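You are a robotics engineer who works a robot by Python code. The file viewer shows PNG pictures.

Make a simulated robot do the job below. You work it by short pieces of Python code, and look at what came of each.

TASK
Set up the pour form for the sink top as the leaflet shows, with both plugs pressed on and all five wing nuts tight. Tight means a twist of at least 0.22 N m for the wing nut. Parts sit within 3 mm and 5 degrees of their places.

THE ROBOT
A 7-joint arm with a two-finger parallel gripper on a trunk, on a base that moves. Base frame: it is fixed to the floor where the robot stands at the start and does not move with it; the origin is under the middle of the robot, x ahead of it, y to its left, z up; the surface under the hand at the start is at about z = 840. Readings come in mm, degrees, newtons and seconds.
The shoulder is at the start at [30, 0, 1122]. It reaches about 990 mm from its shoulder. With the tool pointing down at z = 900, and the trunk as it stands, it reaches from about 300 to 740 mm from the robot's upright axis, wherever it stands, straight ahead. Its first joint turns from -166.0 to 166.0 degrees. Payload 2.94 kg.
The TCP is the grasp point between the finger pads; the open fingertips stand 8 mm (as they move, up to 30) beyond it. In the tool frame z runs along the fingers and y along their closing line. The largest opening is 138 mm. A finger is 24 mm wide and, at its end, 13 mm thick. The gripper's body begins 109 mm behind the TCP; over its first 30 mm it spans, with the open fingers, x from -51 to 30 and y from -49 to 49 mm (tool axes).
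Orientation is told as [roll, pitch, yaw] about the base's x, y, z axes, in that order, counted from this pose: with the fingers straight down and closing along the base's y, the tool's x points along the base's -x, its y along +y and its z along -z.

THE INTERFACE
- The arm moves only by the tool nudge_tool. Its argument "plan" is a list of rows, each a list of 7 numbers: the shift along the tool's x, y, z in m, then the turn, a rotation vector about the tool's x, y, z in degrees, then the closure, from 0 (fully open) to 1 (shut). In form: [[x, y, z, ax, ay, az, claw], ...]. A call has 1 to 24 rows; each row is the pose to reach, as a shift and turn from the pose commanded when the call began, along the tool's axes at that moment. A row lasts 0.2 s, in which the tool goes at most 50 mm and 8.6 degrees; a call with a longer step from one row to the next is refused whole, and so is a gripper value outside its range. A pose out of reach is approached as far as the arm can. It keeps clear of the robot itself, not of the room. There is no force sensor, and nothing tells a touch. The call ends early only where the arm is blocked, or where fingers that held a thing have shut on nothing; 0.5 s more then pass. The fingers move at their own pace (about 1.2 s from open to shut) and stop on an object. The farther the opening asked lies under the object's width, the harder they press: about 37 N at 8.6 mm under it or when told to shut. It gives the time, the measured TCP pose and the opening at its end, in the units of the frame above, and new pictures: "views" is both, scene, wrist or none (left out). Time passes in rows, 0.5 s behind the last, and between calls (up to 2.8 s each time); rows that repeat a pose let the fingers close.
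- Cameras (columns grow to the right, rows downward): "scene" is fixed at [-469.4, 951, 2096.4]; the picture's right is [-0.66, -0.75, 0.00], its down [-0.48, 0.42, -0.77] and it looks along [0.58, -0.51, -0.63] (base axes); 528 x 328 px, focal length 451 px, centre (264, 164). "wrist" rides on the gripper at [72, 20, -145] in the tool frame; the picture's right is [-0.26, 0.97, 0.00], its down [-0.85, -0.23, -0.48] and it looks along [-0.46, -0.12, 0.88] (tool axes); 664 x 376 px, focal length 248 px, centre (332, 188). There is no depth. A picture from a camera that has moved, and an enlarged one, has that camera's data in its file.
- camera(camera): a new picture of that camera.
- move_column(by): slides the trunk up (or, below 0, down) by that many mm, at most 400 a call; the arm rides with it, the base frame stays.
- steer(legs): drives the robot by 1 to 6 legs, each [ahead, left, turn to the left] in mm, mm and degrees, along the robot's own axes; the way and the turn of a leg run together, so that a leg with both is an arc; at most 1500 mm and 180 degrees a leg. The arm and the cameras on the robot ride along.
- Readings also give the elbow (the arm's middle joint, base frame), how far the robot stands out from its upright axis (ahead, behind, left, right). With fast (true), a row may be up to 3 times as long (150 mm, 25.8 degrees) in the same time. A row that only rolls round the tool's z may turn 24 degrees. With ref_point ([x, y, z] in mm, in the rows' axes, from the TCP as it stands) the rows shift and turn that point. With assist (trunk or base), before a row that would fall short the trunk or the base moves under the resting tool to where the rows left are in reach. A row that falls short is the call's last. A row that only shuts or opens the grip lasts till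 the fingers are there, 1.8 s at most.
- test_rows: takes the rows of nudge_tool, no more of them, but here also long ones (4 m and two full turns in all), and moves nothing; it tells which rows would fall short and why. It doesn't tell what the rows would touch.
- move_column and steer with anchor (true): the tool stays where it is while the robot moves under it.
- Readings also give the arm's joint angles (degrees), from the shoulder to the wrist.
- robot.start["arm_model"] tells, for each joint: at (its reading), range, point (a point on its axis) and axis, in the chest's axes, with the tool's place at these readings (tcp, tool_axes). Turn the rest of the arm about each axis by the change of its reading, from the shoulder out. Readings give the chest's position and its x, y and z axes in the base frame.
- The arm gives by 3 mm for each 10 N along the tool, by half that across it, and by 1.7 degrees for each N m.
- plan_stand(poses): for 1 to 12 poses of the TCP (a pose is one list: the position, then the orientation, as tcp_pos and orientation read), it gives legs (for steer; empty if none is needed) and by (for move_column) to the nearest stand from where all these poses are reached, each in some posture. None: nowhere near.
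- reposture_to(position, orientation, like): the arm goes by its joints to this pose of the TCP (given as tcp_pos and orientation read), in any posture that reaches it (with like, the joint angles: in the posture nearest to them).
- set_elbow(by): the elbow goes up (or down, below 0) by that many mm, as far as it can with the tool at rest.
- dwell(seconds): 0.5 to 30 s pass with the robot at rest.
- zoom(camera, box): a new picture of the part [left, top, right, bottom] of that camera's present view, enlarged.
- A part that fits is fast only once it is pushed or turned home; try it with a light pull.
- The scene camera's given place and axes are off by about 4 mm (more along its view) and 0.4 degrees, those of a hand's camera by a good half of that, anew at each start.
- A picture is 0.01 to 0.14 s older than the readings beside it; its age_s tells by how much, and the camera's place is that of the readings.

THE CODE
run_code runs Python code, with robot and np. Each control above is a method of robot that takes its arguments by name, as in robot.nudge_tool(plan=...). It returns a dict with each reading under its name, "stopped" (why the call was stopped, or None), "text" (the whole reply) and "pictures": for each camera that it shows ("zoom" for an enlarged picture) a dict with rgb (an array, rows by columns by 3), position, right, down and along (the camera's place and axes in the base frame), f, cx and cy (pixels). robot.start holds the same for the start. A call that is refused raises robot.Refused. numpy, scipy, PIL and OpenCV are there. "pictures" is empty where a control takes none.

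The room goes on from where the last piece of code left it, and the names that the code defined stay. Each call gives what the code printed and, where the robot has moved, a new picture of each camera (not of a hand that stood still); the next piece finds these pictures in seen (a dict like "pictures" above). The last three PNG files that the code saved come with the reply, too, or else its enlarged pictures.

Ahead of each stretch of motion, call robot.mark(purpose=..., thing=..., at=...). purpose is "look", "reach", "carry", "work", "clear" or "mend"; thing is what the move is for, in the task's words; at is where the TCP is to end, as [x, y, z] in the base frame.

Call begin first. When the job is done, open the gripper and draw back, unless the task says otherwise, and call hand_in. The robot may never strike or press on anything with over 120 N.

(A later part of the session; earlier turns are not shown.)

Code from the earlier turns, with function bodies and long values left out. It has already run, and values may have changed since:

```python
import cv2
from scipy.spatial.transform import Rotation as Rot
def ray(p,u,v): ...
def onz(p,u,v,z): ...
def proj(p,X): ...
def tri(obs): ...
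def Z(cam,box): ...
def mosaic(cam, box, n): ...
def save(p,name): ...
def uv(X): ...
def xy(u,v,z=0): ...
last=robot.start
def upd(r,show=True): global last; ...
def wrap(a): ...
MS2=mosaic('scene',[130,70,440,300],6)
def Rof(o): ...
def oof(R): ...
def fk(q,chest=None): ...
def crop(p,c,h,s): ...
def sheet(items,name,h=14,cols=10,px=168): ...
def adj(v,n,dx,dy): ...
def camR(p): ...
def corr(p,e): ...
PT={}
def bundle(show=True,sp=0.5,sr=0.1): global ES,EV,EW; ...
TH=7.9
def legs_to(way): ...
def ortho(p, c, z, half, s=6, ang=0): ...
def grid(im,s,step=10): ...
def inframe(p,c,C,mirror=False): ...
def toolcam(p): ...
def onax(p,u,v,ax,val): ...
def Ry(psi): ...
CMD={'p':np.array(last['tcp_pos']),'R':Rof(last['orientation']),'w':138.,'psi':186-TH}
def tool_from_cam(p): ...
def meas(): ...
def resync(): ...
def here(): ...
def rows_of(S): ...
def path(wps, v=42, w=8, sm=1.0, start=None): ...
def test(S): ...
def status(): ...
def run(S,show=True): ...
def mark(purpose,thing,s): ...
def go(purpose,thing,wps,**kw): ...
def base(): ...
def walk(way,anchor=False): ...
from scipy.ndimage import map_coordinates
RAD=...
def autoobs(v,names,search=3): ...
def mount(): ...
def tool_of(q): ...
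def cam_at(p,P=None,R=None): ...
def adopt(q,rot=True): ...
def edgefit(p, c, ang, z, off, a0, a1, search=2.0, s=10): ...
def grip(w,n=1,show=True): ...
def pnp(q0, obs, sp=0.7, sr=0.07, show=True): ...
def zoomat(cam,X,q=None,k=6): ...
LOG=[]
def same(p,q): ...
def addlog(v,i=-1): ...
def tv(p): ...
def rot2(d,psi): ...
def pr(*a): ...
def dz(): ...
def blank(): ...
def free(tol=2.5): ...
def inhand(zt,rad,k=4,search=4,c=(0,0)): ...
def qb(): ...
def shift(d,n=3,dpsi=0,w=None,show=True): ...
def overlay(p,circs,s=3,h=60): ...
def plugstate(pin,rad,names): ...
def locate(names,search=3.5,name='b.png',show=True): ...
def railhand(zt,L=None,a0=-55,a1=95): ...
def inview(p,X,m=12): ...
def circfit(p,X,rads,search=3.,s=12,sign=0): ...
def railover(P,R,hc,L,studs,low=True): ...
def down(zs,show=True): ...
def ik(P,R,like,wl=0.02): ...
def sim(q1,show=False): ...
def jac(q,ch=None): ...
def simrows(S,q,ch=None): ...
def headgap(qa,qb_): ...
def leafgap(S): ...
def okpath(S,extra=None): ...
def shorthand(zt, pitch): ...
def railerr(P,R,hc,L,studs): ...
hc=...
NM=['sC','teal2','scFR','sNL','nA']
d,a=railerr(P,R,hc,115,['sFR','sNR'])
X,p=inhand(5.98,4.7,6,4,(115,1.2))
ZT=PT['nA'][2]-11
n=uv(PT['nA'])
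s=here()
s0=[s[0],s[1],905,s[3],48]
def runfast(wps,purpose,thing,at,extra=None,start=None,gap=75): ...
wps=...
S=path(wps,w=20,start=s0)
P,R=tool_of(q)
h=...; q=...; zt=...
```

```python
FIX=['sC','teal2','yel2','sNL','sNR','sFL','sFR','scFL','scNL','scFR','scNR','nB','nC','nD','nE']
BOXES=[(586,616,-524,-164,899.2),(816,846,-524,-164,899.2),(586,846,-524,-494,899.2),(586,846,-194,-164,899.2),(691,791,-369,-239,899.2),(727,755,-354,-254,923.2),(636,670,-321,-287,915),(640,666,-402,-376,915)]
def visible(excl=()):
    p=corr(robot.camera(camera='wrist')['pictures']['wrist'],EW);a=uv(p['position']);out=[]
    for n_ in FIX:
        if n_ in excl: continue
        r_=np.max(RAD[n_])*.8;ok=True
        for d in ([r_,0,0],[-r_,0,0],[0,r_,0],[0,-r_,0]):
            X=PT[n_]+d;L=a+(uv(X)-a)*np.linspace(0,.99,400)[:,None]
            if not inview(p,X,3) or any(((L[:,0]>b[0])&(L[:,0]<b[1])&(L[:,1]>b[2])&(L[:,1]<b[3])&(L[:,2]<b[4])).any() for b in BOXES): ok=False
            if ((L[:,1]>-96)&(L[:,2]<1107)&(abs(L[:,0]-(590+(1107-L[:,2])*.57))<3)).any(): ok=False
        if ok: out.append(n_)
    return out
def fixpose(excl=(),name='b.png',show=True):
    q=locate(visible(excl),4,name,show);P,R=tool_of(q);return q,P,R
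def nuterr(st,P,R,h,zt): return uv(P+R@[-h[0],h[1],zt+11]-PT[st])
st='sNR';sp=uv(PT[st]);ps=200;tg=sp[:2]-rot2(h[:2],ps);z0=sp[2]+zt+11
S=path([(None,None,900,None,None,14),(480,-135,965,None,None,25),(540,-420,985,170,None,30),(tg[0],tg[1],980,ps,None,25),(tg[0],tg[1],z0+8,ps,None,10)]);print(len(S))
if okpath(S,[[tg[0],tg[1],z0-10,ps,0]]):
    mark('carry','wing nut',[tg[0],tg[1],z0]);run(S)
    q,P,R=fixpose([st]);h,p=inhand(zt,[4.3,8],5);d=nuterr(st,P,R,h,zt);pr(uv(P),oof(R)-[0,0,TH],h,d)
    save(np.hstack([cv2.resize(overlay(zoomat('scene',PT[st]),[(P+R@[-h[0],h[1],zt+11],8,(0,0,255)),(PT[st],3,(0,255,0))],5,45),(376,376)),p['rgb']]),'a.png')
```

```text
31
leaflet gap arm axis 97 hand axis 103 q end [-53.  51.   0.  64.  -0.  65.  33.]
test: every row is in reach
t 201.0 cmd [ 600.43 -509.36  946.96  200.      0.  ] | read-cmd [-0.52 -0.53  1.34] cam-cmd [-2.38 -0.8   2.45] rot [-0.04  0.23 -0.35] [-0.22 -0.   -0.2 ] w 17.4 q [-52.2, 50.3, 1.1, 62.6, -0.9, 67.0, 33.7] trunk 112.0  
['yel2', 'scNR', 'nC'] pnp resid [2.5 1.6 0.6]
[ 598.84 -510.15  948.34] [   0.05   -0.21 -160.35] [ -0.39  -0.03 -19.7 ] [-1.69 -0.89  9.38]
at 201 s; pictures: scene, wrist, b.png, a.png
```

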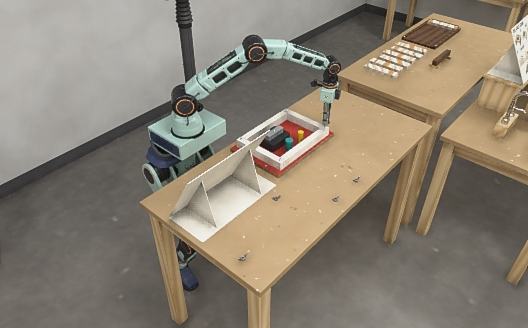

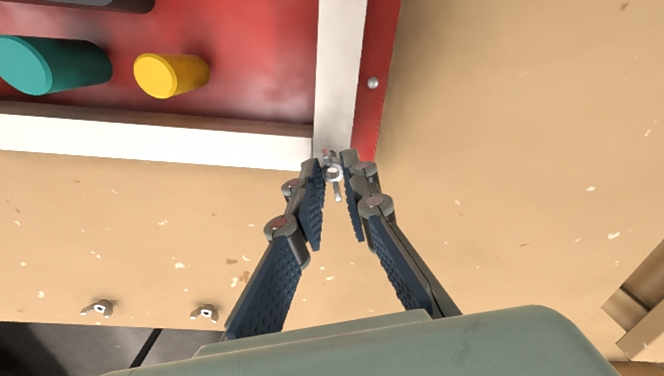

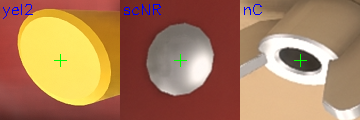

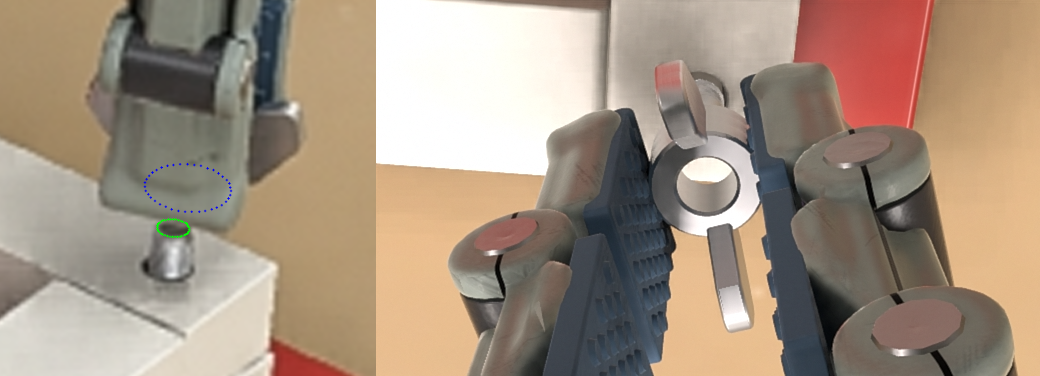

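```python
adopt(q,False);shift([-d[0],-d[1],-(d[2]-1.2)],3)
q,P,R=fixpose([st],None);d=nuterr(st,P,R,h,zt);pr(uv(P),d)
if np.linalg.norm(d[:2])<1.0:
    adopt(q,False);mark('work','wing nut',[sp[0],sp[1],z0-5]);s=here()+[-d[0],-d[1],0,0,0]
    down(z0-np.array([-.5,0.7,2,3.5,5]))
    q,P,R=fixpose([st],None);h,p=inhand(zt,[4.3,8],5);d=nuterr(st,P,R,h,zt);pr(uv(P),'give',uv(P-CMD['p']),oof(R)-[0,0,TH],h,d)
def nutpic(): save(np.hstack([cv2.resize(overlay(zoomat('scene',PT[st]),[(PT[st],.1,(0,255,0))],5,45),(376,376)),inhand(zt,[4.3,8],5)[1]['rgb'][:,80:580]]),'a.png')
nutpic()
```

```text
true-cmd [-1.58 -0.79  1.38] [-0.14  0.16 -0.35]
t 202.0 cmd [ 600.54 -509.26  940.16  200.      0.  ] | read-cmd [0.61 1.01 0.14] cam-cmd [-0.43 -0.22  1.11] rot [-0.12  0.03 -0.24] [-0.22 -0.   -0.2 ] w 17.4 q [-52.2, 50.5, 1.1, 63.6, -0.9, 65.8, 33.8] trunk 112.0  
['yel2', 'scNR', 'nC'] pnp resid [2.9 1.6 0.2]
[ 600.   -509.23  940.5 ] [-0.52  0.03  1.55]
true-cmd [-0.54  0.03  0.35] [-0.13  0.11 -0.35]
t 203.2 cmd [ 600.51 -509.26  933.96  200.      0.  ] | read-cmd [0.82 0.89 2.84] cam-cmd [-0.17 -0.69  0.91] rot [-0.11  0.11 -0.28] [-0.27  0.08 -0.2 ] w 17.4 q [-52.2, 50.8, 1.1, 63.9, -1.0, 65.1, 33.8] trunk 112.0  
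['yel2', 'scNR', 'nC'] pnp resid [2.9 2.1 0.4]
[ 600.22 -508.99  935.71] give [-0.3   0.27  1.76] [   0.03   -0.2  -160.34] [ -0.38  -0.01 -19.7 ] [-0.32  0.26 -3.24]
at 203 s; pictures: scene, wrist, a.png
```

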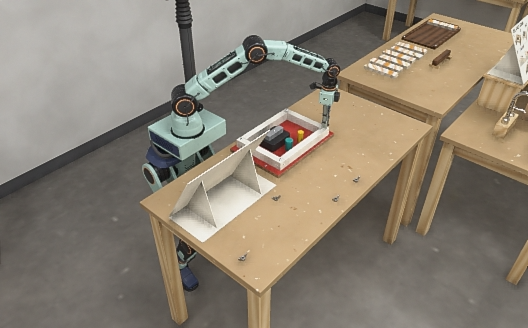

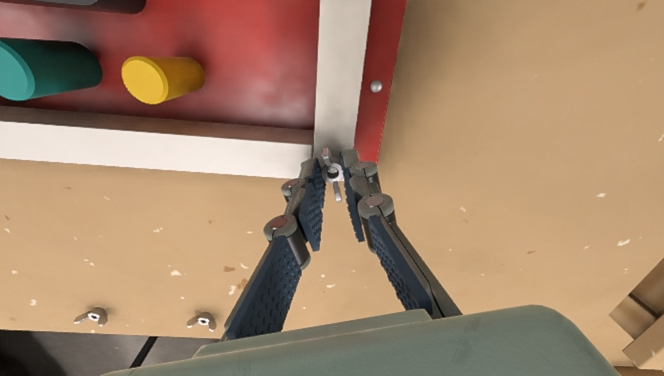

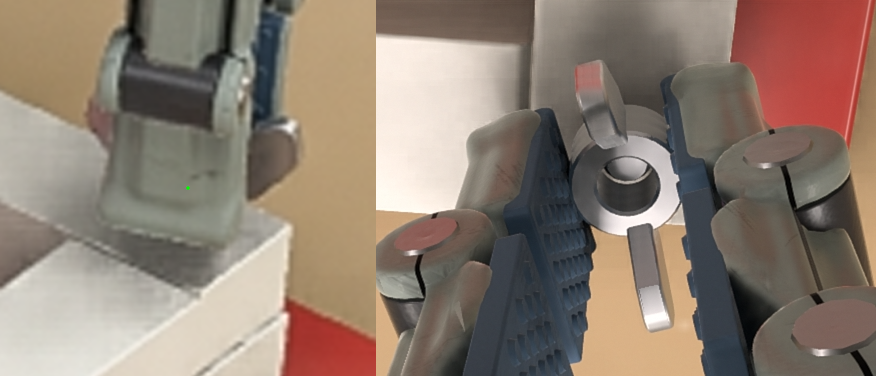

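```python
def rollprof(a,vmax=23.5,end=None):
    A=abs(a)
    if A<=12: return np.array([a])
    n=3 if A<50 else int(np.ceil(A/vmax+1.0))
    w_=np.ones(n);w_[0]=w_[-1]=.5;return a*np.cumsum(w_)/w_.sum()
SHIFTOK=[None]
def turn(a,dz=0,h=None,show=False):
    s=here();ang=rollprof(a)
    if SHIFTOK[0] is not False and (dz or h is not None):
        c=s[:2]+(rot2(h[:2],s[3]) if h is not None else 0)
        try:
            run([np.r_[c-(rot2(h[:2],s[3]+x) if h is not None else 0),s[2]+dz*x/a,s[3]+x,s[4]] for x in ang],show);SHIFTOK[0]=True;return
        except robot.Refused as ex: SHIFTOK[0]=False;print('no shift with roll')
    run([np.r_[s[:3],s[3]+x,s[4]] for x in ang],show)
turn(-130,-0.45,h,True)
q,P,R=fixpose([st]);h,p=inhand(zt,[4.3,8],5);d=nuterr(st,P,R,h,zt);pr(uv(P),'give',uv(P-CMD['p']),oof(R)-[0,0,TH],h,d);nutpic()
```

```text
t 205.0 cmd [ 600.99 -508.76  933.51   70.      0.  ] | read-cmd [0.57 0.55 2.89] cam-cmd [-0.06 -1.73  1.88] rot [-0.39  0.11 -0.26] [-0.35  0.28 -0.1 ] w 17.4 q [-66.5, 53.0, -26.4, 64.5, 22.7, 66.8, 151.1] trunk 112.0  
['sFR', 'scFR', 'scNR'] pnp resid [0.5 0.9 0.5]
[ 600.5  -508.39  935.52] give [-0.49  0.36  2.01] [ 0.05  0.37 69.78] [ -0.45  -0.01 -19.7 ] [-0.54  0.17 -3.44]
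at 205 s; pictures: scene, wrist, b.png, a.png
```

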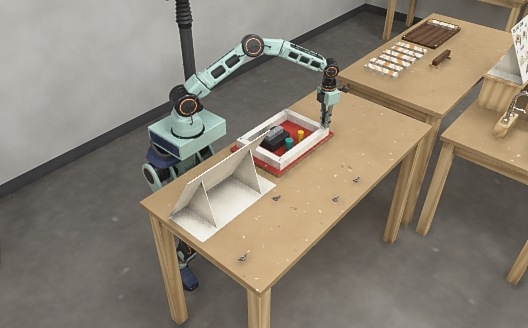

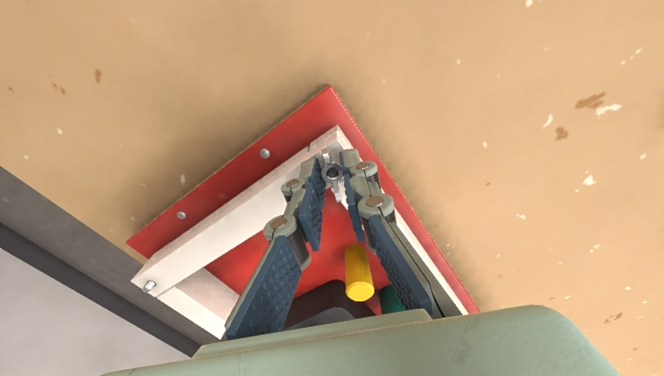

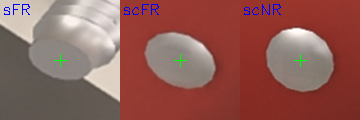

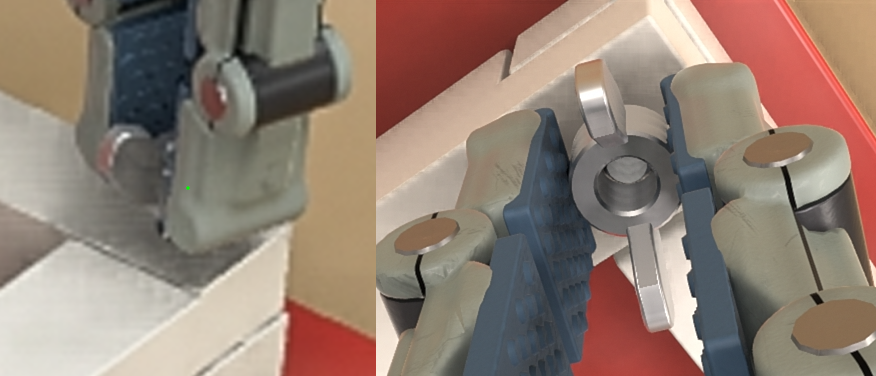

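```python
zb=P[2];s=here();down((zb-.5,zb+1.2))
q,P,R=fixpose([st],None);h,p=inhand(zt,[4.3,8],5);d=nuterr(st,P,R,h,zt);pr(uv(P),'give',uv(P-CMD['p']),oof(R)-[0,0,TH],h,d);blank()
```

```text
t 205.5 cmd [ 600.99 -508.76  936.72   70.      0.  ] | read-cmd [ 0.46  0.47 -0.32] cam-cmd [-0.14  0.01 -1.5 ] rot [-0.24  0.02 -0.21] [-0.15  0.24 -0.3 ] w 17.4 q [-66.5, 53.1, -26.4, 64.2, 22.7, 67.2, 151.2] trunk 112.0  
['sFR', 'scFR', 'scNR'] pnp resid [0.8 0.6 1.2]
[ 600.47 -508.51  935.54] give [-0.51  0.25 -1.18] [-0.01  0.21 69.69] [ -0.43  -0.01 -19.7 ] [-0.5   0.14 -3.42]
at 206 s; pictures: scene, wrist, z.png
```

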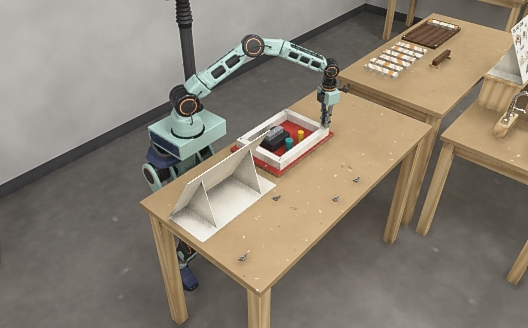

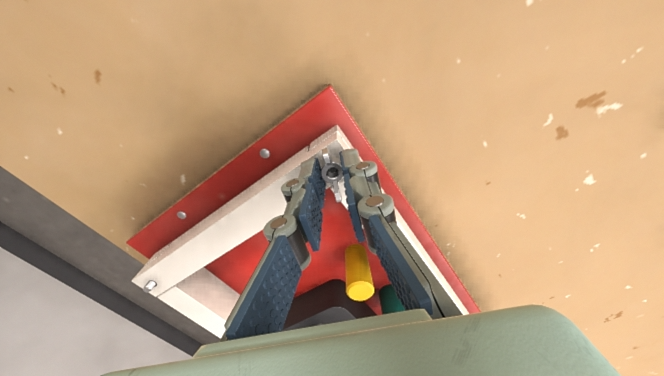

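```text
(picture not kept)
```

```python
def wingang(p,h,zt,rng=40):
    s_=10;im=ortho(p,xy(h[0],h[1],0),-(zt-8.6),24,s_).astype(np.float32);im=cv2.GaussianBlur(im,(0,0),1.2)
    gx=cv2.Sobel(im,cv2.CV_32F,1,0);gy=cv2.Sobel(im,cv2.CV_32F,0,1);best=[]
    a=np.r_[np.arange(12,19.1,.25),-np.arange(12,19.1,.25)];A=np.r_[a,a];Bb=np.r_[0*a+1.75,0*a-1.75]
    angs=np.arange(-rng,rng+.1,.25)
    for t in np.radians(angs):
        uu=A*np.cos(t)-Bb*np.sin(t);vv=A*np.sin(t)+Bb*np.cos(t);co=[(uu+24)*s_-.5,(vv+24)*s_-.5]
        g=np.stack([map_coordinates(gx[...,i],co,order=1)*np.cos(t)-map_coordinates(gy[...,i],co,order=1)*np.sin(t) for i in range(3)],1)
        best.append(np.sqrt(np.linalg.norm(g,axis=1)).mean())
    return float(angs[np.argmax(best)])
def nutstate(tag=''):
    q,P,R=fixpose([st],None,False);h,p=inhand(zt,[4.3,8],5,3);d=nuterr(st,P,R,h,zt);wa=wingang(p,h,zt)
    lag=wrap(oof(R)[2]-TH-CMD['psi'])
    pr(tag,'t',last['t'],'psi',round(CMD['psi'],1),'give',uv(P-CMD['p']),'lag %.2f'%lag,'h',h[:2],'d',d,'wing',wa,'w',last['grip_width'],'q3,q7',last['joint angles'][2],last['joint angles'][6],len(LOG[-1]['obs']))
    return dict(q=q,P=P,R=R,h=h,d=d,wa=wa,lag=lag,p=p)
def regrip(z=None,c=None,back=180):
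    s=here();z=s[2] if z is None else z;c=s[:2] if c is None else c
    rows=[np.r_[s[:4],52]]+[np.r_[s[:2]+(c-s[:2])*x/back,s[2]+(z-s[2])*x/back,s[3]+x,52] for x in rollprof(back)]
    rows+=[rows[-1].copy(),np.r_[rows[-1][:4],0]];run(rows,False)
C0=uv(P)[:2]+rot2(h[:2],70);pr(C0,sp)
regrip(zb,C0+[.3,-.1]);N=nutstate('gripped')
turn(-115,-.4);N=nutstate('turned')
regrip();N=nutstate('gripped')
turn(-180,-.625);N=nutstate('turned');nutpic()
```

```text
[ 600.34 -508.92] [ 600.8  -509.16  908.26]
gripped t 209.3 psi 250.0 give [-0.25  0.89 -0.28] lag -0.10 h [ 0.11 -0.12] d [-0.71  0.84 -3.72] wing 0.5 w 17.4 q3,q7 11.6 -11.6 0
turned t 211.1 psi 135.0 give [-0.2   0.3  -0.46] lag -0.42 h [ 0.01 -0.08] d [-0.27  0.45 -4.3 ] wing -0.5 w 17.4 q3,q7 -11.9 92.7 3
gripped t 214.8 psi 315.0 give [ 0.34 -0.41 -0.25] lag -0.06 h [-0.24 -0.03] d [-0.08 -0.14 -4.09] wing -0.75 w 17.4 q3,q7 23.7 -71.1 2
turned t 217.0 psi 135.0 give [-0.35  0.64 -0.33] lag -0.37 h [-0.23  0.01] d [-0.36  0.43 -4.8 ] wing -0.75 w 17.4 q3,q7 -12.8 92.2 3
at 217 s; pictures: scene, wrist, a.png
```

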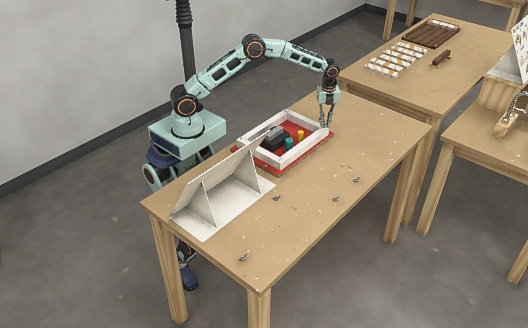

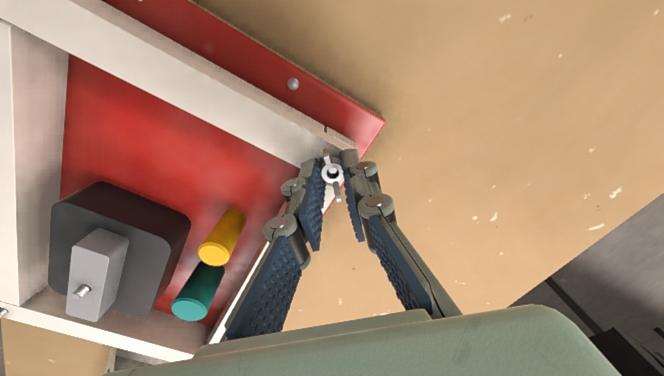

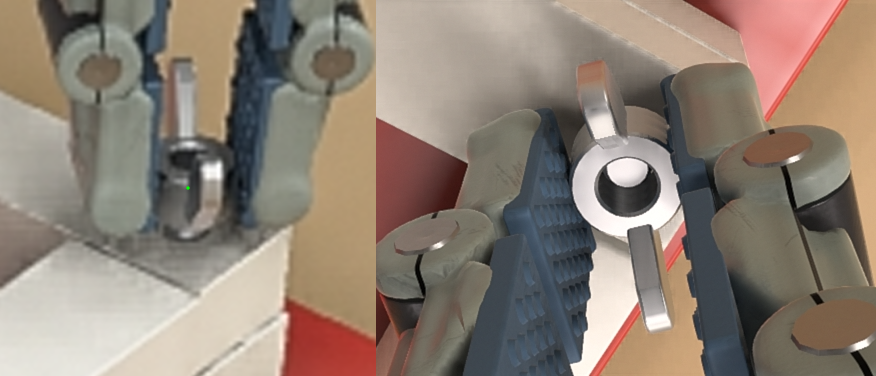

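```python
def depth(p,h):
    # how deep the stud is in the nut, from the stud's tip seen through the hole
    best=[];D=np.arange(2,10.5,.05);t=np.linspace(0,2*np.pi,90,endpoint=False);im=cv2.GaussianBlur(p['rgb'].astype(np.float32),(0,0),.7)
    E=np.stack([np.cos(t),np.sin(t),0*t],1);top=xy(h[0],h[1],-zt)
    for d_ in D:
        c=top-[0,0,11-d_];X=c+2.95*E;Y=p['position']+(X-p['position'])*((-zt-p['position'][2])/(X[:,2:]-p['position'][2]));m_=np.linalg.norm(Y-top,axis=1)<3.85
        a=proj(p,c+2.8*E)[m_]-.5;b=proj(p,c+3.1*E)[m_]-.5;i_=proj(p,c+2.3*E)[m_]-.5
        f=lambda x:np.stack([map_coordinates(im[...,k_],[x[:,1],x[:,0]],order=1) for k_ in range(3)],1)
        fi=np.median(f(proj(p,c+1.8*E)[m_]-.5),0)
        best.append((np.sqrt(np.linalg.norm(f(a)-f(b),axis=1))-np.sqrt(np.linalg.norm(f(i_)-fi,axis=1))).mean() if m_.sum()>10 else -9)
    return float(D[np.argmax(best)])
dep=depth(N['p'],N['h']);print('depth',dep);TOT=130+115+180
for i in range(5):
    regrip();turn(-180,-.6);TOT+=180;N=nutstate('turned');dep=depth(N['p'],N['h']);print('   total',TOT,'depth',round(dep,2))
    if dep>7.7 or abs(N['wa'])>4 or N['lag']>0.1 or np.linalg.norm(N['P']-CMD['p'])>2:break
nutpic()
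```

```text
depth 4.9499999999999895
turned t 223.1 psi 135.0 give [-0.28  0.4  -0.42] lag -0.77 h [-0.16 -0.03] d [-0.36  0.44 -5.49] wing -1.0 w 17.4 q3,q7 -13.8 92.3 3
   total 605 depth 5.55
turned t 229.2 psi 135.0 give [-0.61  0.83 -0.09] lag -0.45 h [-0.78 -0.02] d [-0.31  0.4  -5.76] wing -1.75 w 17.4 q3,q7 -12.5 92.6 3
   total 785 depth 6.2
turned t 235.2 psi 135.0 give [-0.92  1.12 -0.49] lag -0.51 h [-0.92 -0.04] d [-0.4   0.55 -6.76] wing -1.75 w 17.4 q3,q7 -13.2 92.3 3
   total 965 depth 6.85
turned t 241.1 psi 135.0 give [-0.48  0.72 -0.06] lag -0.24 h [-0.56  0.  ] d [-0.33  0.42 -6.92] wing -2.5 w 16.7 q3,q7 -12.2 92.5 3
   total 1145 depth 7.4
turned t 247.5 psi 135.0 give [-0.63  0.87  0.06] lag -0.29 h [-0.82 -0.  ] d [-0.32  0.38 -7.41] wing -2.5 w 16.7 q3,q7 -12.9 92.2 3
   total 1325 depth 8.0
at 247 s; pictures: scene, wrist, a.png
```

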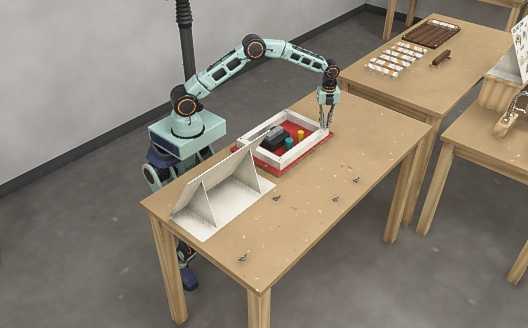

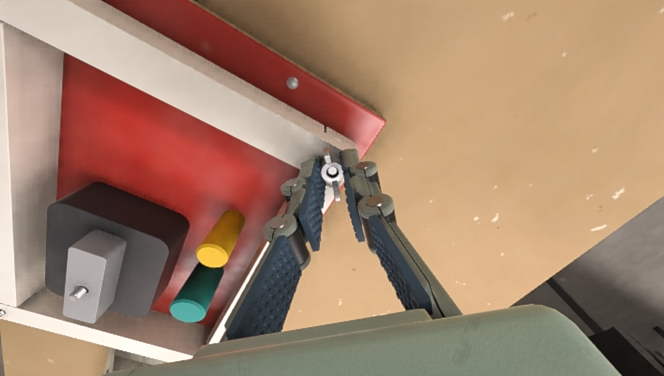

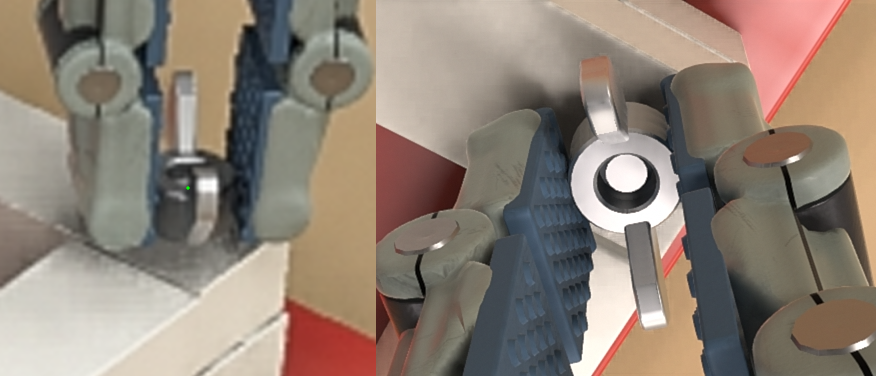

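```python
regrip(here()[2]-.3);turn(-180,-.6);TOT+=180;N=nutstate('turned');dep=depth(N['p'],N['h']);print('   total',TOT,'depth',round(dep,2))
if N['lag']<0 and N['wa']<1:
    regrip();N=nutstate('gripped');w0=N['wa']
    for i in range(9):
        turn(-20,-.07);TOT+=20;N=nutstate('step');print('   total',TOT,'depth',round(depth(N['p'],N['h']),2),'read lag',round(wrap(last['orientation'][2]-TH-CMD['psi']),2))
        if N['lag']>0.15 or N['wa']-w0>3:break
nutpic()
```

```text
turned t 253.4 psi 135.0 give [-0.09  0.28  0.21] lag -0.35 h [ 0.23 -0.07] d [-0.41  0.57 -8.15] wing -2.75 w 16.7 q3,q7 -12.0 92.7 3
   total 1505 depth 8.35
gripped t 257.1 psi 315.0 give [ 0.26 -0.28 -0.03] lag 0.02 h [-0.25 -0.06] d [-0.16 -0.12 -8.4 ] wing -3.0 w 16.7 q3,q7 24.3 -70.9 2
step t 258.0 psi 295.0 give [ 0.5  -0.48 -0.42] lag 0.12 h [-0.31 -0.03] d [ 0.13 -0.26 -8.86] wing -2.75 w 16.7 q3,q7 20.3 -52.7 1
   total 1525 depth 8.6 read lag 0.0
step t 258.9 psi 275.0 give [ 0.54 -0.29 -0.02] lag -0.28 h [-0.23 -0.07] d [ 0.11 -0.07 -8.53] wing -2.25 w 16.7 q3,q7 16.2 -34.2 0
   total 1545 depth 8.45 read lag -0.3
step t 259.9 psi 255.0 give [0.03 0.21 0.17] lag -0.24 h [-0.26 -0.11] d [-0.35  0.47 -8.4 ] wing -2.25 w 16.7 q3,q7 12.1 -16.0 0
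   total 1565 depth 8.5 read lag -0.3
step t 260.9 psi 235.0 give [ 0.02 -0.47  0.19] lag -0.14 h [-0.3  -0.03] d [-0.11 -0.12 -8.46] wing -2.0 w 16.7 q3,q7 8.0 1.9 1
   total 1585 depth 8.75 read lag -0.2
step t 261.8 psi 215.0 give [-0.22 -0.04 -0.04] lag -0.33 h [-0.3  -0.02] d [-0.3   0.25 -8.75] wing -4.0 w 16.7 q3,q7 3.8 20.3 4
   total 1605 depth 8.8 read lag -0.4
step t 262.7 psi 195.0 give [-0.15  0.22 -0.08] lag -0.24 h [0.23 0.42] d [-0.66 -0.16 -8.86] wing -6.5 w 16.7 q3,q7 -0.3 38.3 3
   total 1625 depth 8.2 read lag -0.3
step t 263.6 psi 175.0 give [-0.29  0.31  0.06] lag -0.38 h [-0.23 -0.02] d [-0.33  0.33 -8.8 ] wing -3.25 w 16.7 q3,q7 -4.3 56.3 5
   total 1645 depth 8.85 read lag -0.4
step t 264.5 psi 155.0 give [-0.38  0.43  0.07] lag -0.48 h [-0.24 -0.03] d [-0.38  0.39 -8.85] wing -3.25 w 16.7 q3,q7 -8.4 74.5 4
   total 1665 depth 8.95 read lag -0.4
step t 265.4 psi 135.0 give [-0.2   0.44  0.21] lag -0.36 h [-0.24 -0.01] d [-0.32  0.38 -8.79] wing -3.25 w 16.7 q3,q7 -12.5 92.5 3
   total 1685 depth 8.95 read lag -0.3
at 265 s; pictures: scene, wrist, a.png
```

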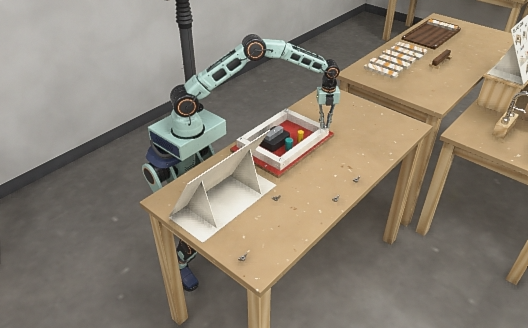

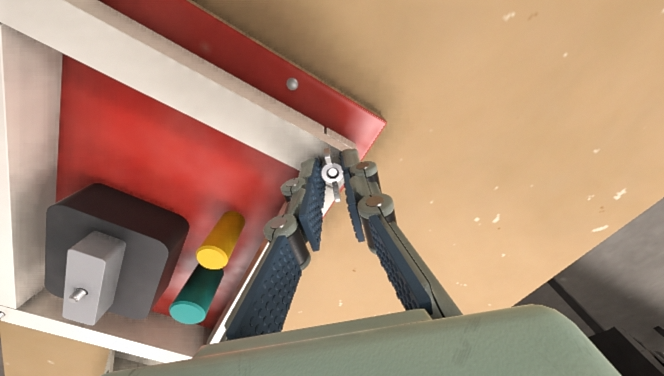

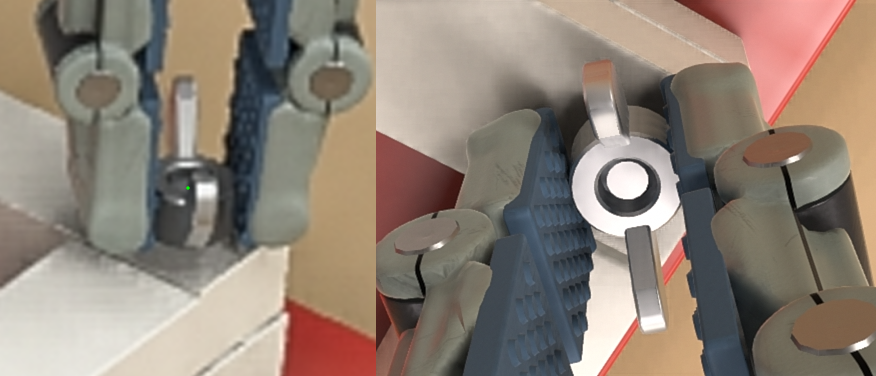

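```python
regrip();N=nutstate('gripped');w0=N['wa']
for i in range(6):
    turn(-30,-.08);TOT+=30;N=nutstate('step');print('   total',TOT,'depth',round(depth(N['p'],N['h']),2),'read lag',round(wrap(last['orientation'][2]-TH-CMD['psi']),2))
    if N['lag']>0.25 or N['wa']-w0>3:break
nutpic()
```

```text
gripped t 269.1 psi 315.0 give [ 0.42 -0.34 -0.33] lag -0.01 h [-0.28 -0.06] d [ 0.01 -0.13 -9.33] wing -3.25 w 16.7 q3,q7 25.3 -70.4 2
step t 270.1 psi 285.0 give [ 0.53  0.04 -0.25] lag -0.24 h [-0.29 -0.05] d [ 0.15  0.27 -9.32] wing -2.5 w 16.7 q3,q7 19.2 -43.0 1
   total 1715 depth 9.15 read lag -0.1
step t 271.0 psi 255.0 give [ 1.65 -0.55 -0.81] lag -0.29 h [-0.25 -0.1 ] d [ 1.27 -0.3  -9.97] wing -2.75 w 16.7 q3,q7 13.0 -15.6 0
   total 1745 depth 9.1 read lag -0.3
step t 271.9 psi 225.0 give [-0.39 -0.01 -0.46] lag -0.04 h [-0.25 -0.05] d [-0.6   0.19 -9.69] wing -4.25 w 16.7 q3,q7 5.1 10.4 2
   total 1775 depth 9.4 read lag -0.1
step t 272.8 psi 195.0 give [-0.29  0.19 -0.33] lag -0.11 h [ 0.39 -0.31] d [-1.06  0.44 -9.65] wing -3.5 w 16.7 q3,q7 -1.1 37.6 3
   total 1805 depth 8.2 read lag -0.1
step t 273.7 psi 165.0 give [ 0.9  -0.01 -0.15] lag -0.06 h [ 1.75 -0.32] d [-0.83  0.78 -9.55] wing 11.75 w 16.7 q3,q7 -7.1 64.6 5
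   total 1835 depth 8.4 read lag -0.3
at 274 s; pictures: scene, wrist, a.png
```

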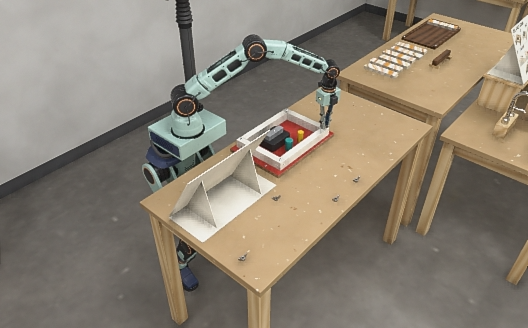

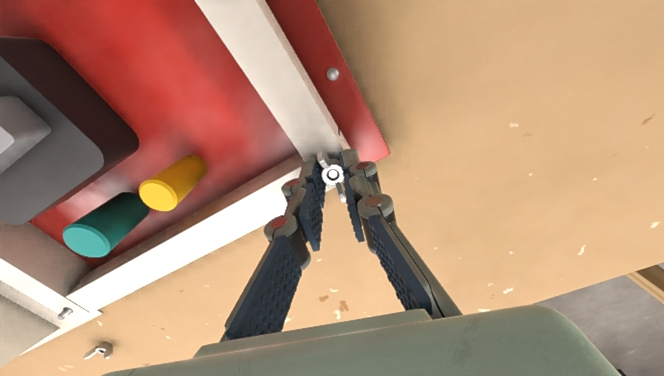

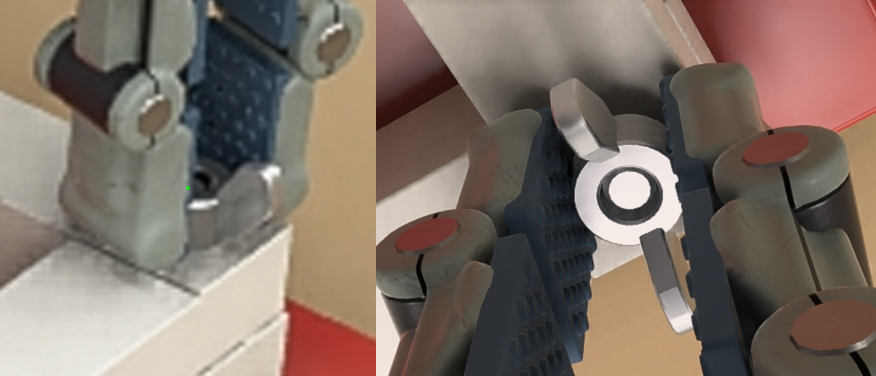

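```python
for a in (-10,-4,-3,-3,-3,-3):
    turn(a);TOT-=a;N=nutstate('step');print('   nut angle',round(CMD['psi']+N['lag']+N['wa'],1),'read lag',round(wrap(last['orientation'][2]-TH-CMD['psi']),2))
    if N['lag']>0.35 or last['grip_width']>19:break
nutpic()
```

```text
step t 274.4 psi 155.0 give [-0.09  0.36 -0.42] lag -0.04 h [ 0.12 -0.06] d [-0.46  0.53 -9.82] wing 23.5 w 16.2 q3,q7 -9.2 73.7 4
   nut angle 178.5 read lag 0.0
step t 274.9 psi 151.0 give [ 0.07  0.18 -0.04] lag 0.16 h [ 0.27 -0.07] d [-0.38  0.48 -9.44] wing 25.25 w 16.2 q3,q7 -10.0 77.2 4
   nut angle 176.4 read lag 0.3
step t 275.4 psi 148.0 give [ 0.02  0.17 -0.05] lag 0.32 h [ 0.24 -0.07] d [-0.4   0.48 -9.45] wing 25.75 w 16.2 q3,q7 -10.6 79.8 5
   nut angle 174.1 read lag 0.3
step t 276.0 psi 145.0 give [-0.1   0.24 -0.25] lag 0.12 h [ 0.2  -0.07] d [-0.47  0.57 -9.65] wing 26.25 w 16.2 q3,q7 -11.2 82.7 4
   nut angle 171.4 read lag 0.2
step t 276.4 psi 142.0 give [-0.21  0.28 -0.19] lag 0.69 h [ 0.18 -0.07] d [-0.51  0.59 -9.58] wing 26.5 w 16.2 q3,q7 -11.7 85.0 4
   nut angle 169.2 read lag 0.5
at 276 s; pictures: scene, wrist, a.png
```

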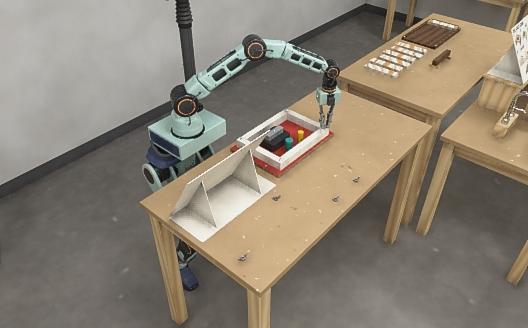

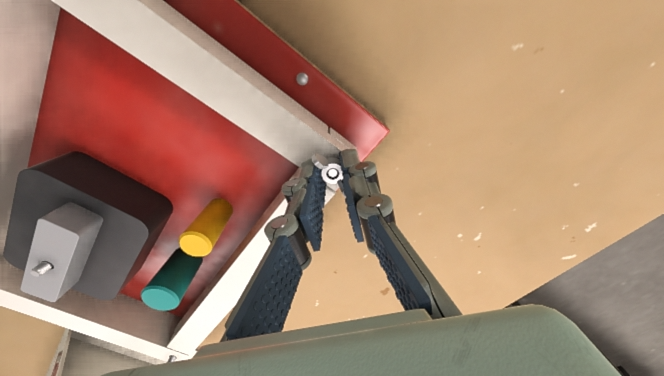

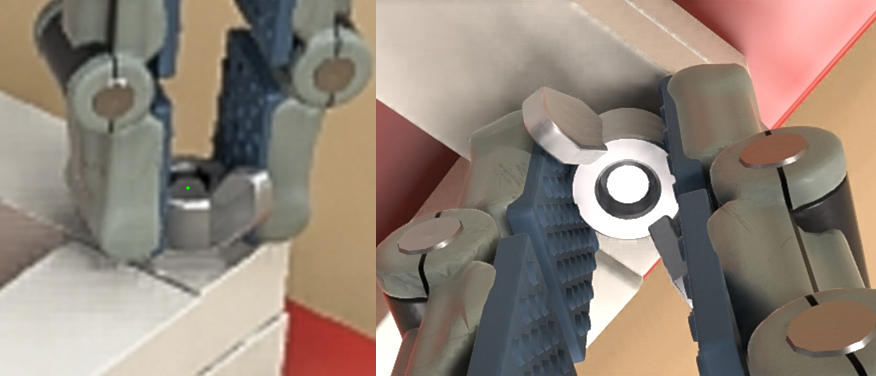

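```python
turn(-4);TOT+=4;N=nutstate('step');print('   nut angle',round(CMD['psi']+N['lag']+N['wa'],1),'read lag',round(wrap(last['orientation'][2]-TH-CMD['psi']),2))
if N['lag']>0.35:
    mark('clear','wing nut',here()+[0,0,50,0,0]);grip(40,show=False);N2=nutstate('open');print('   nut angle',round(CMD['psi']+N2['lag']+N2['wa'],1),'read lag',round(wrap(last['orientation'][2]-TH-CMD['psi']),2),'twist',(N['lag']-N2['lag'])/1.7,'depth',depth(N2['p'],N2['h']))
nutpic()
```

```text
step t 276.8 psi 138.0 give [-0.14  0.33  0.04] lag 0.52 h [ 0.15 -0.06] d [-0.42  0.6  -9.36] wing 26.75 w 16.2 q3,q7 -12.5 88.6 4
   nut angle 165.3 read lag 0.6
open t 277.6 psi 138.0 give [ 0.12  0.66 -0.55] lag -0.50 h [0.17 0.55] d [-0.55  0.58 -9.95] wing 27.75 w 39.9 q3,q7 -12.7 89.5 2
   nut angle 165.3 read lag -0.3 twist 0.5999248426054331 depth 9.449999999999974
at 278 s; pictures: scene, wrist, a.png
```

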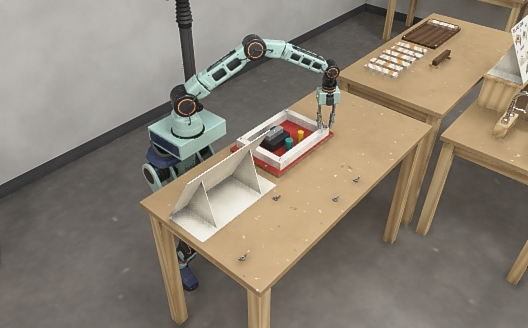

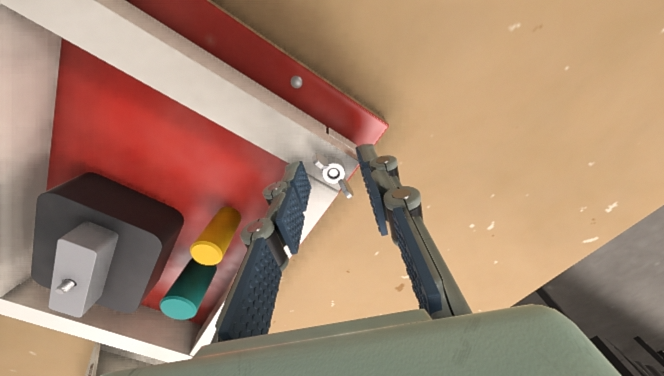

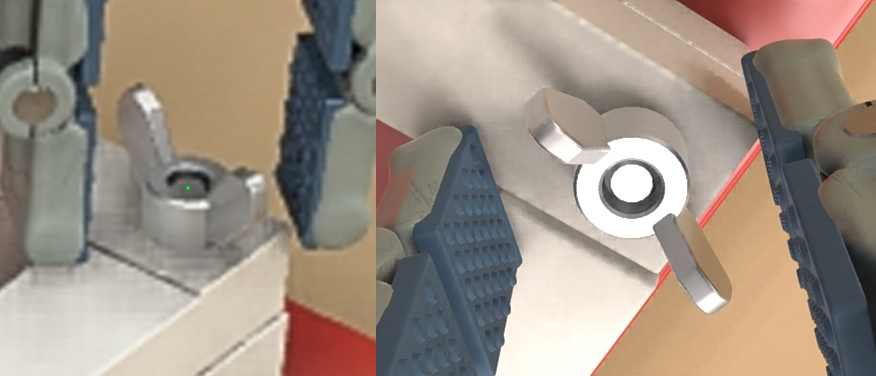

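```python
RES={'sNR':0.55}
def donenut(st):
    FIX.remove(st);k_='h'+st[1:];PT[k_]=PT[st]+[0,0,1.55];RAD[k_]=[4.3,8];FIX.append(k_)
donenut('sNR')
def picknut(name,ps,via):
    global zt,h
    n=uv(PT[name]);s=here()
    S=path([(None,None,s[2]+35,None,None,12)]+via+[(n[0],n[1],935,ps,36,20),(n[0],n[1],903,ps,36,12)])
    assert okpath(S,[[n[0],n[1],870,ps,36]])
    mark('reach','wing nut',[n[0],n[1],870]);run(S)
    q,P,R=fixpose();assert name in LOG[-1]['obs'];adopt(q)
    o=R.T@(PT[name]-P);hh,p=inhand(o[2],[4.3,8],5,4,(-o[0],o[1]));wa=wingang(p,hh,o[2]);print('wing',wa);assert abs(wa)<6
    ps=CMD['psi']+wa
    go('reach','wing nut',[(n[0],n[1],893,ps,None,8),(n[0],n[1],877,ps,None,8),(n[0],n[1],870,ps,None,4)],sm=.5)
    q,P,R=fixpose();o=R.T@(PT[name]-P);pr(uv(P),oof(R)-[0,0,TH],o)
    assert free(3) and abs(o[0])<1.6
    grip(0);zt=o[2];FIX.remove(name);h,p=inhand(zt,[4.3,8],5);pr(h);save(p['rgb'][:,80:580],'a.png')
    assert 15<last['grip_width']<18.5
picknut('nB',61.7,[(590,-495,995,None,36,22),(490,-200,990,75,None,35),(488,-45,970,61.7,None,30)])
```

```text
leaflet gap arm axis 90 hand axis 94 q end [-26.  40. -30. 105.  28.  43.  99.]
test: every row is in reach
t 283.5 cmd [496.13 -28.8  903.    61.7   36.  ] | read-cmd [ 1.97  1.68 -1.8 ] cam-cmd [ 2.06  0.48 -1.99] rot [-0.24 -0.07 -0.27] [-0.22 -0.02 -0.3 ] w 36.5 q [-27.4, 36.5, -32.1, 105.0, 26.3, 46.0, 100.6] trunk 112.0  
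['sNL', 'scFL', 'scNL', 'nB', 'nE'] pnp resid [1.  0.4 3.2 0.6 0.2]
true-cmd [ 2.97  0.83 -1.88] [-0.2  -0.08 -0.4 ]
wing 0.0
t 285.1 cmd [496.13 -28.8  870.    61.3   36.  ] | read-cmd [-0.97  0.88  1.3 ] cam-cmd [-0.7   0.31 -0.35] rot [-0.2  -0.08 -0.05] [-0.22 -0.02  0.1 ] w 36.5 q [-25.8, 40.0, -30.0, 104.8, 28.5, 42.8, 99.1] trunk 112.0  
['scFL', 'scNL', 'nB', 'nE'] pnp resid [1.2 2.3 0.8 0.3]
[495.7  -28.89 870.48] [-0.12  0.23 61.31] [-0.36 -0.29 19.36]
t 285.8 cmd [496.13 -28.8  870.    61.3    0.  ] | read-cmd [-0.85  0.97  1.2 ] cam-cmd [-0.7   0.3  -0.46] rot [-0.2  -0.07 -0.06] [-0.22 -0.02  0.1 ] w 17.2 q [-25.8, 40.0, -30.0, 104.8, 28.5, 42.8, 99.1] trunk 112.0  
[  0.26  -0.05 -19.36]
at 286 s; pictures: scene, wrist, b.png, a.png
```

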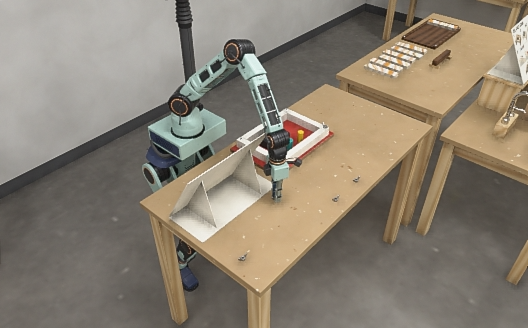

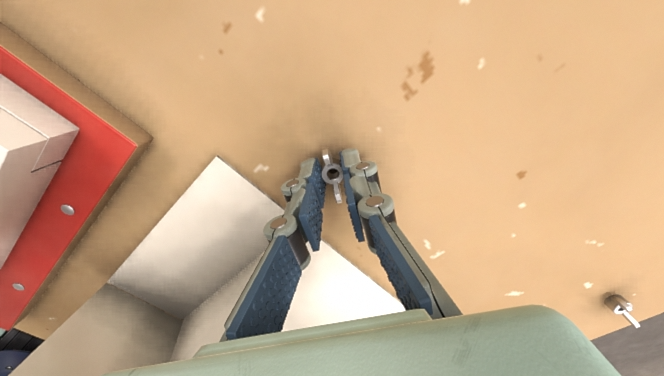

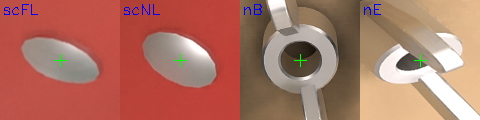

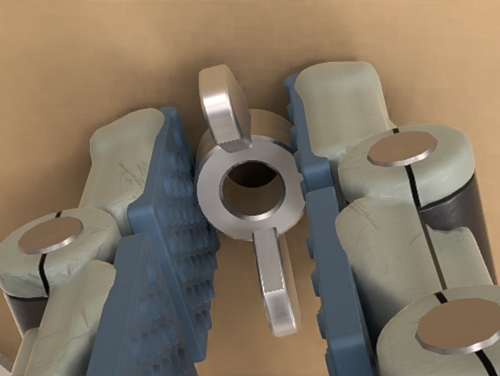

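```python
def carrynut(st_,ps,via):
    global st,sp,z0,h,d,q,P,R
    st=st_;sp=uv(PT[st]);tg=sp[:2]-rot2(h[:2],ps);z0=sp[2]+zt+11
    S=path(via+[(tg[0],tg[1],z0+42,ps-16,None,25),(tg[0],tg[1],z0+8,ps,None,10)]);print(len(S))
    assert okpath(S,[[tg[0],tg[1],z0-10,ps,0]])
    mark('carry','wing nut',[tg[0],tg[1],z0]);run(S)
    q,P,R=fixpose([st]);h,p=inhand(zt,[4.3,8],5);d=nuterr(st,P,R,h,zt);pr(uv(P),oof(R)-[0,0,TH],h,d)
    test([[tg[0],tg[1],z0-8,ps-a,0] for a in (0,60,120,180,245,120,0)])
    save(np.hstack([cv2.resize(overlay(zoomat('scene',PT[st]),[(P+R@[-h[0],h[1],zt+11],8,(0,0,255)),(PT[st],3,(0,255,0))],5,45),(376,376)),p['rgb'][:,80:580]]),'a.png')
carrynut('sC',335,[(None,None,900,None,None,14),(485,-60,975,85,None,25),(500,-215,1005,170,None,30)])
```

```text
41
leaflet gap arm axis 92 hand axis 94 q end [-30.  16.  24. 123. -10.  43. -95.]
test: would fall short: row 16, 17, 18, 19, 20, 21, 22, 23, 24 (row 16: joint 6, 7 at its end (1 is at the shoulder); short by 7.0 mm and 90.0 degrees; another posture of the arm reaches the last pose; with assist the robot looks for a place from which the rows are in reach)
Traceback (most recent call last):
  File "code86", line 11, in <module>
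    carrynut('sC',335,[(None,None,900,None,None,14),(485,-60,975,85,None,25),(500,-215,1005,170,None,30)])
    ~~~~~~~~^^^^^^^^^^^^^^^^^^^^^^^^^^^^^^^^^^^^^^^^^^^^^^^^^^^^^^^^^^^^^^^^^^^^^^^^^^^^^^^^^^^^^^^^^^^^^^
  File "code86", line 6, in carrynut
    assert okpath(S,[[tg[0],tg[1],z0-10,ps,0]])
           ~~~~~~^^^^^^^^^^^^^^^^^^^^^^^^^^^^^^
AssertionError
at 286 s; pictures: scene, wrist
```

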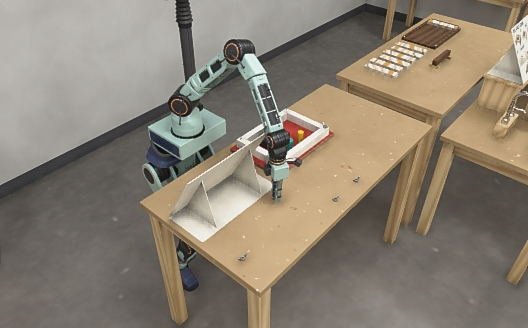

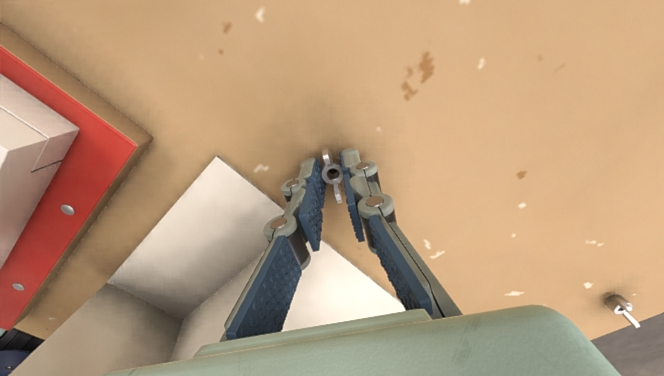

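```python
def rows_of(S):
    out=[]
    for s in S:
        rv=Rot.from_matrix(CMD['R'].T@Ry(s[3])).as_rotvec(degrees=True);want=-(s[3]-CMD['psi']);n_=np.linalg.norm(rv)
        if abs(rv[2]-want)>180: rv=rv*(n_-360)/n_
        out.append([float(a) for a in np.r_[CMD['R'].T@(xy(*s[:3])-CMD['p'])/1000,rv,np.clip(1-s[4]/138,0,1)]])
    return out
carrynut('sC',335,[(None,None,900,None,None,14),(485,-60,975,85,None,25),(500,-215,1005,170,None,30)])
```

```text
41
leaflet gap arm axis 92 hand axis 94 q end [-30.  16.  24. 123. -10.  43. -95.]
test: every row is in reach
t 294.8 cmd [ 740.64 -304.09  970.8   335.      0.  ] | read-cmd [ 1.48  0.5  -0.7 ] cam-cmd [ 1.53 -0.09 -1.34] rot [-0.   -0.05  0.03] [ 0.07 -0.12  0.  ] w 17.2 q [-29.5, 14.0, 24.1, 122.0, -7.9, 45.5, -96.5] trunk 112.0  
['teal2', 'yel2', 'sFL', 'hNR'] pnp resid [0.5 0.6 0.2 0.4]
[ 741.94 -304.19  969.76] [  0.04  -0.04 -24.98] [  0.29  -0.05 -19.36] [ 1.36 -0.1   6.97]
test: every row is in reach
at 295 s; pictures: scene, wrist, b.png, a.png
```

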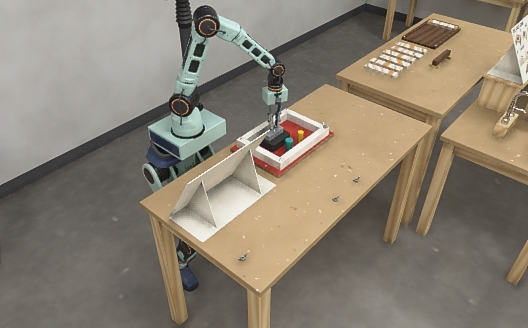

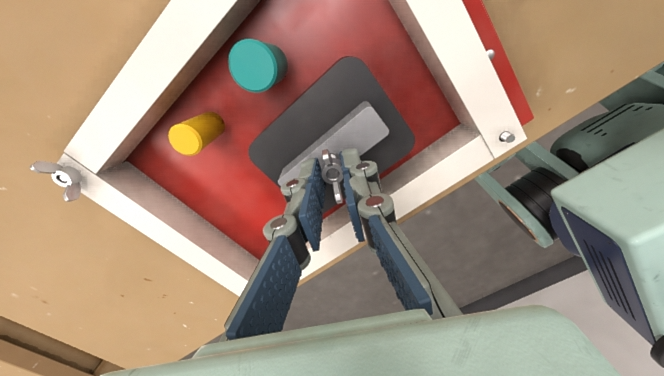

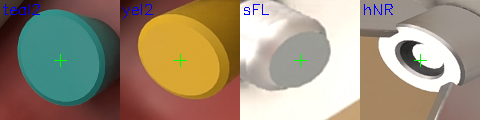

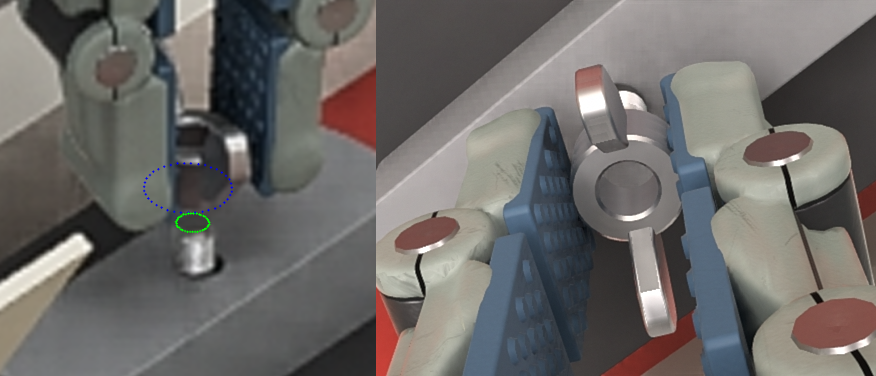

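```python
def seatnut():
    global q,P,R,d,s,h,N,TOT,dep,dep0
    adopt(q,False);shift([-d[0],-d[1],-(d[2]-1.2)],3)
    q,P,R=fixpose([st],None);d=nuterr(st,P,R,h,zt);pr(uv(P),d)
    assert np.linalg.norm(d[:2])<1.2
    adopt(q,False);mark('work','wing nut',[sp[0],sp[1],z0-9.5]);s=here()+[-d[0],-d[1],0,0,0]
    down(z0-np.array([-.5,0.7,2,3.5,5]),False)
    N=nutstate('seated');dep0=depth(N['p'],N['h']);print('   depth',dep0);d0=N['d'][2];nutpic()
    assert -4.3<d0<-2.4 and np.linalg.norm(N['h'][:2]-h[:2])<.5
    turn(-180,-.625,h);TOT=180;N=nutstate('turned');dep=depth(N['p'],N['h']);print('   depth',dep,'sank',d0-N['d'][2]);nutpic()
seatnut()
```

```text
true-cmd [ 1.3  -0.1  -1.03] [ 0.03 -0.05  0.02]
t 295.7 cmd [ 740.58 -304.08  964.    335.      0.  ] | read-cmd [-0.45  2.19  0.7 ] cam-cmd [-0.74  0.54 -0.25] rot [-0.06 -0.1  -0.  ] [ 0.07 -0.12  0.  ] w 17.2 q [-29.4, 14.7, 23.8, 122.3, -8.3, 44.5, -96.3] trunk 112.0  
['teal2', 'yel2', 'sFL', 'hNR'] pnp resid [0.2 0.9 0.2 0.5]
[ 739.83 -303.24  963.93] [-0.73  0.81  1.14]
true-cmd [-0.75  0.85 -0.06] [-0.05 -0.1  -0.  ]
seated t 296.8 psi 335.0 give [ 0.19 -0.13  1.53] lag -0.02 h [0.18 0.02] d [ 0.06 -0.   -3.47] wing 0.0 w 17.2 q3,q7 23.8 -95.6 4
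   depth 3.399999999999995
turned t 299.0 psi 155.0 give [-0.11 -0.05  1.87] lag 0.63 h [ 0.2  -0.08] d [ 0.02  0.11 -3.75] wing 0.5 w 17.2 q3,q7 -4.1 74.5 4
   depth 3.749999999999994 sank 0.28397153599689773
at 299 s; pictures: scene, wrist, a.png
```

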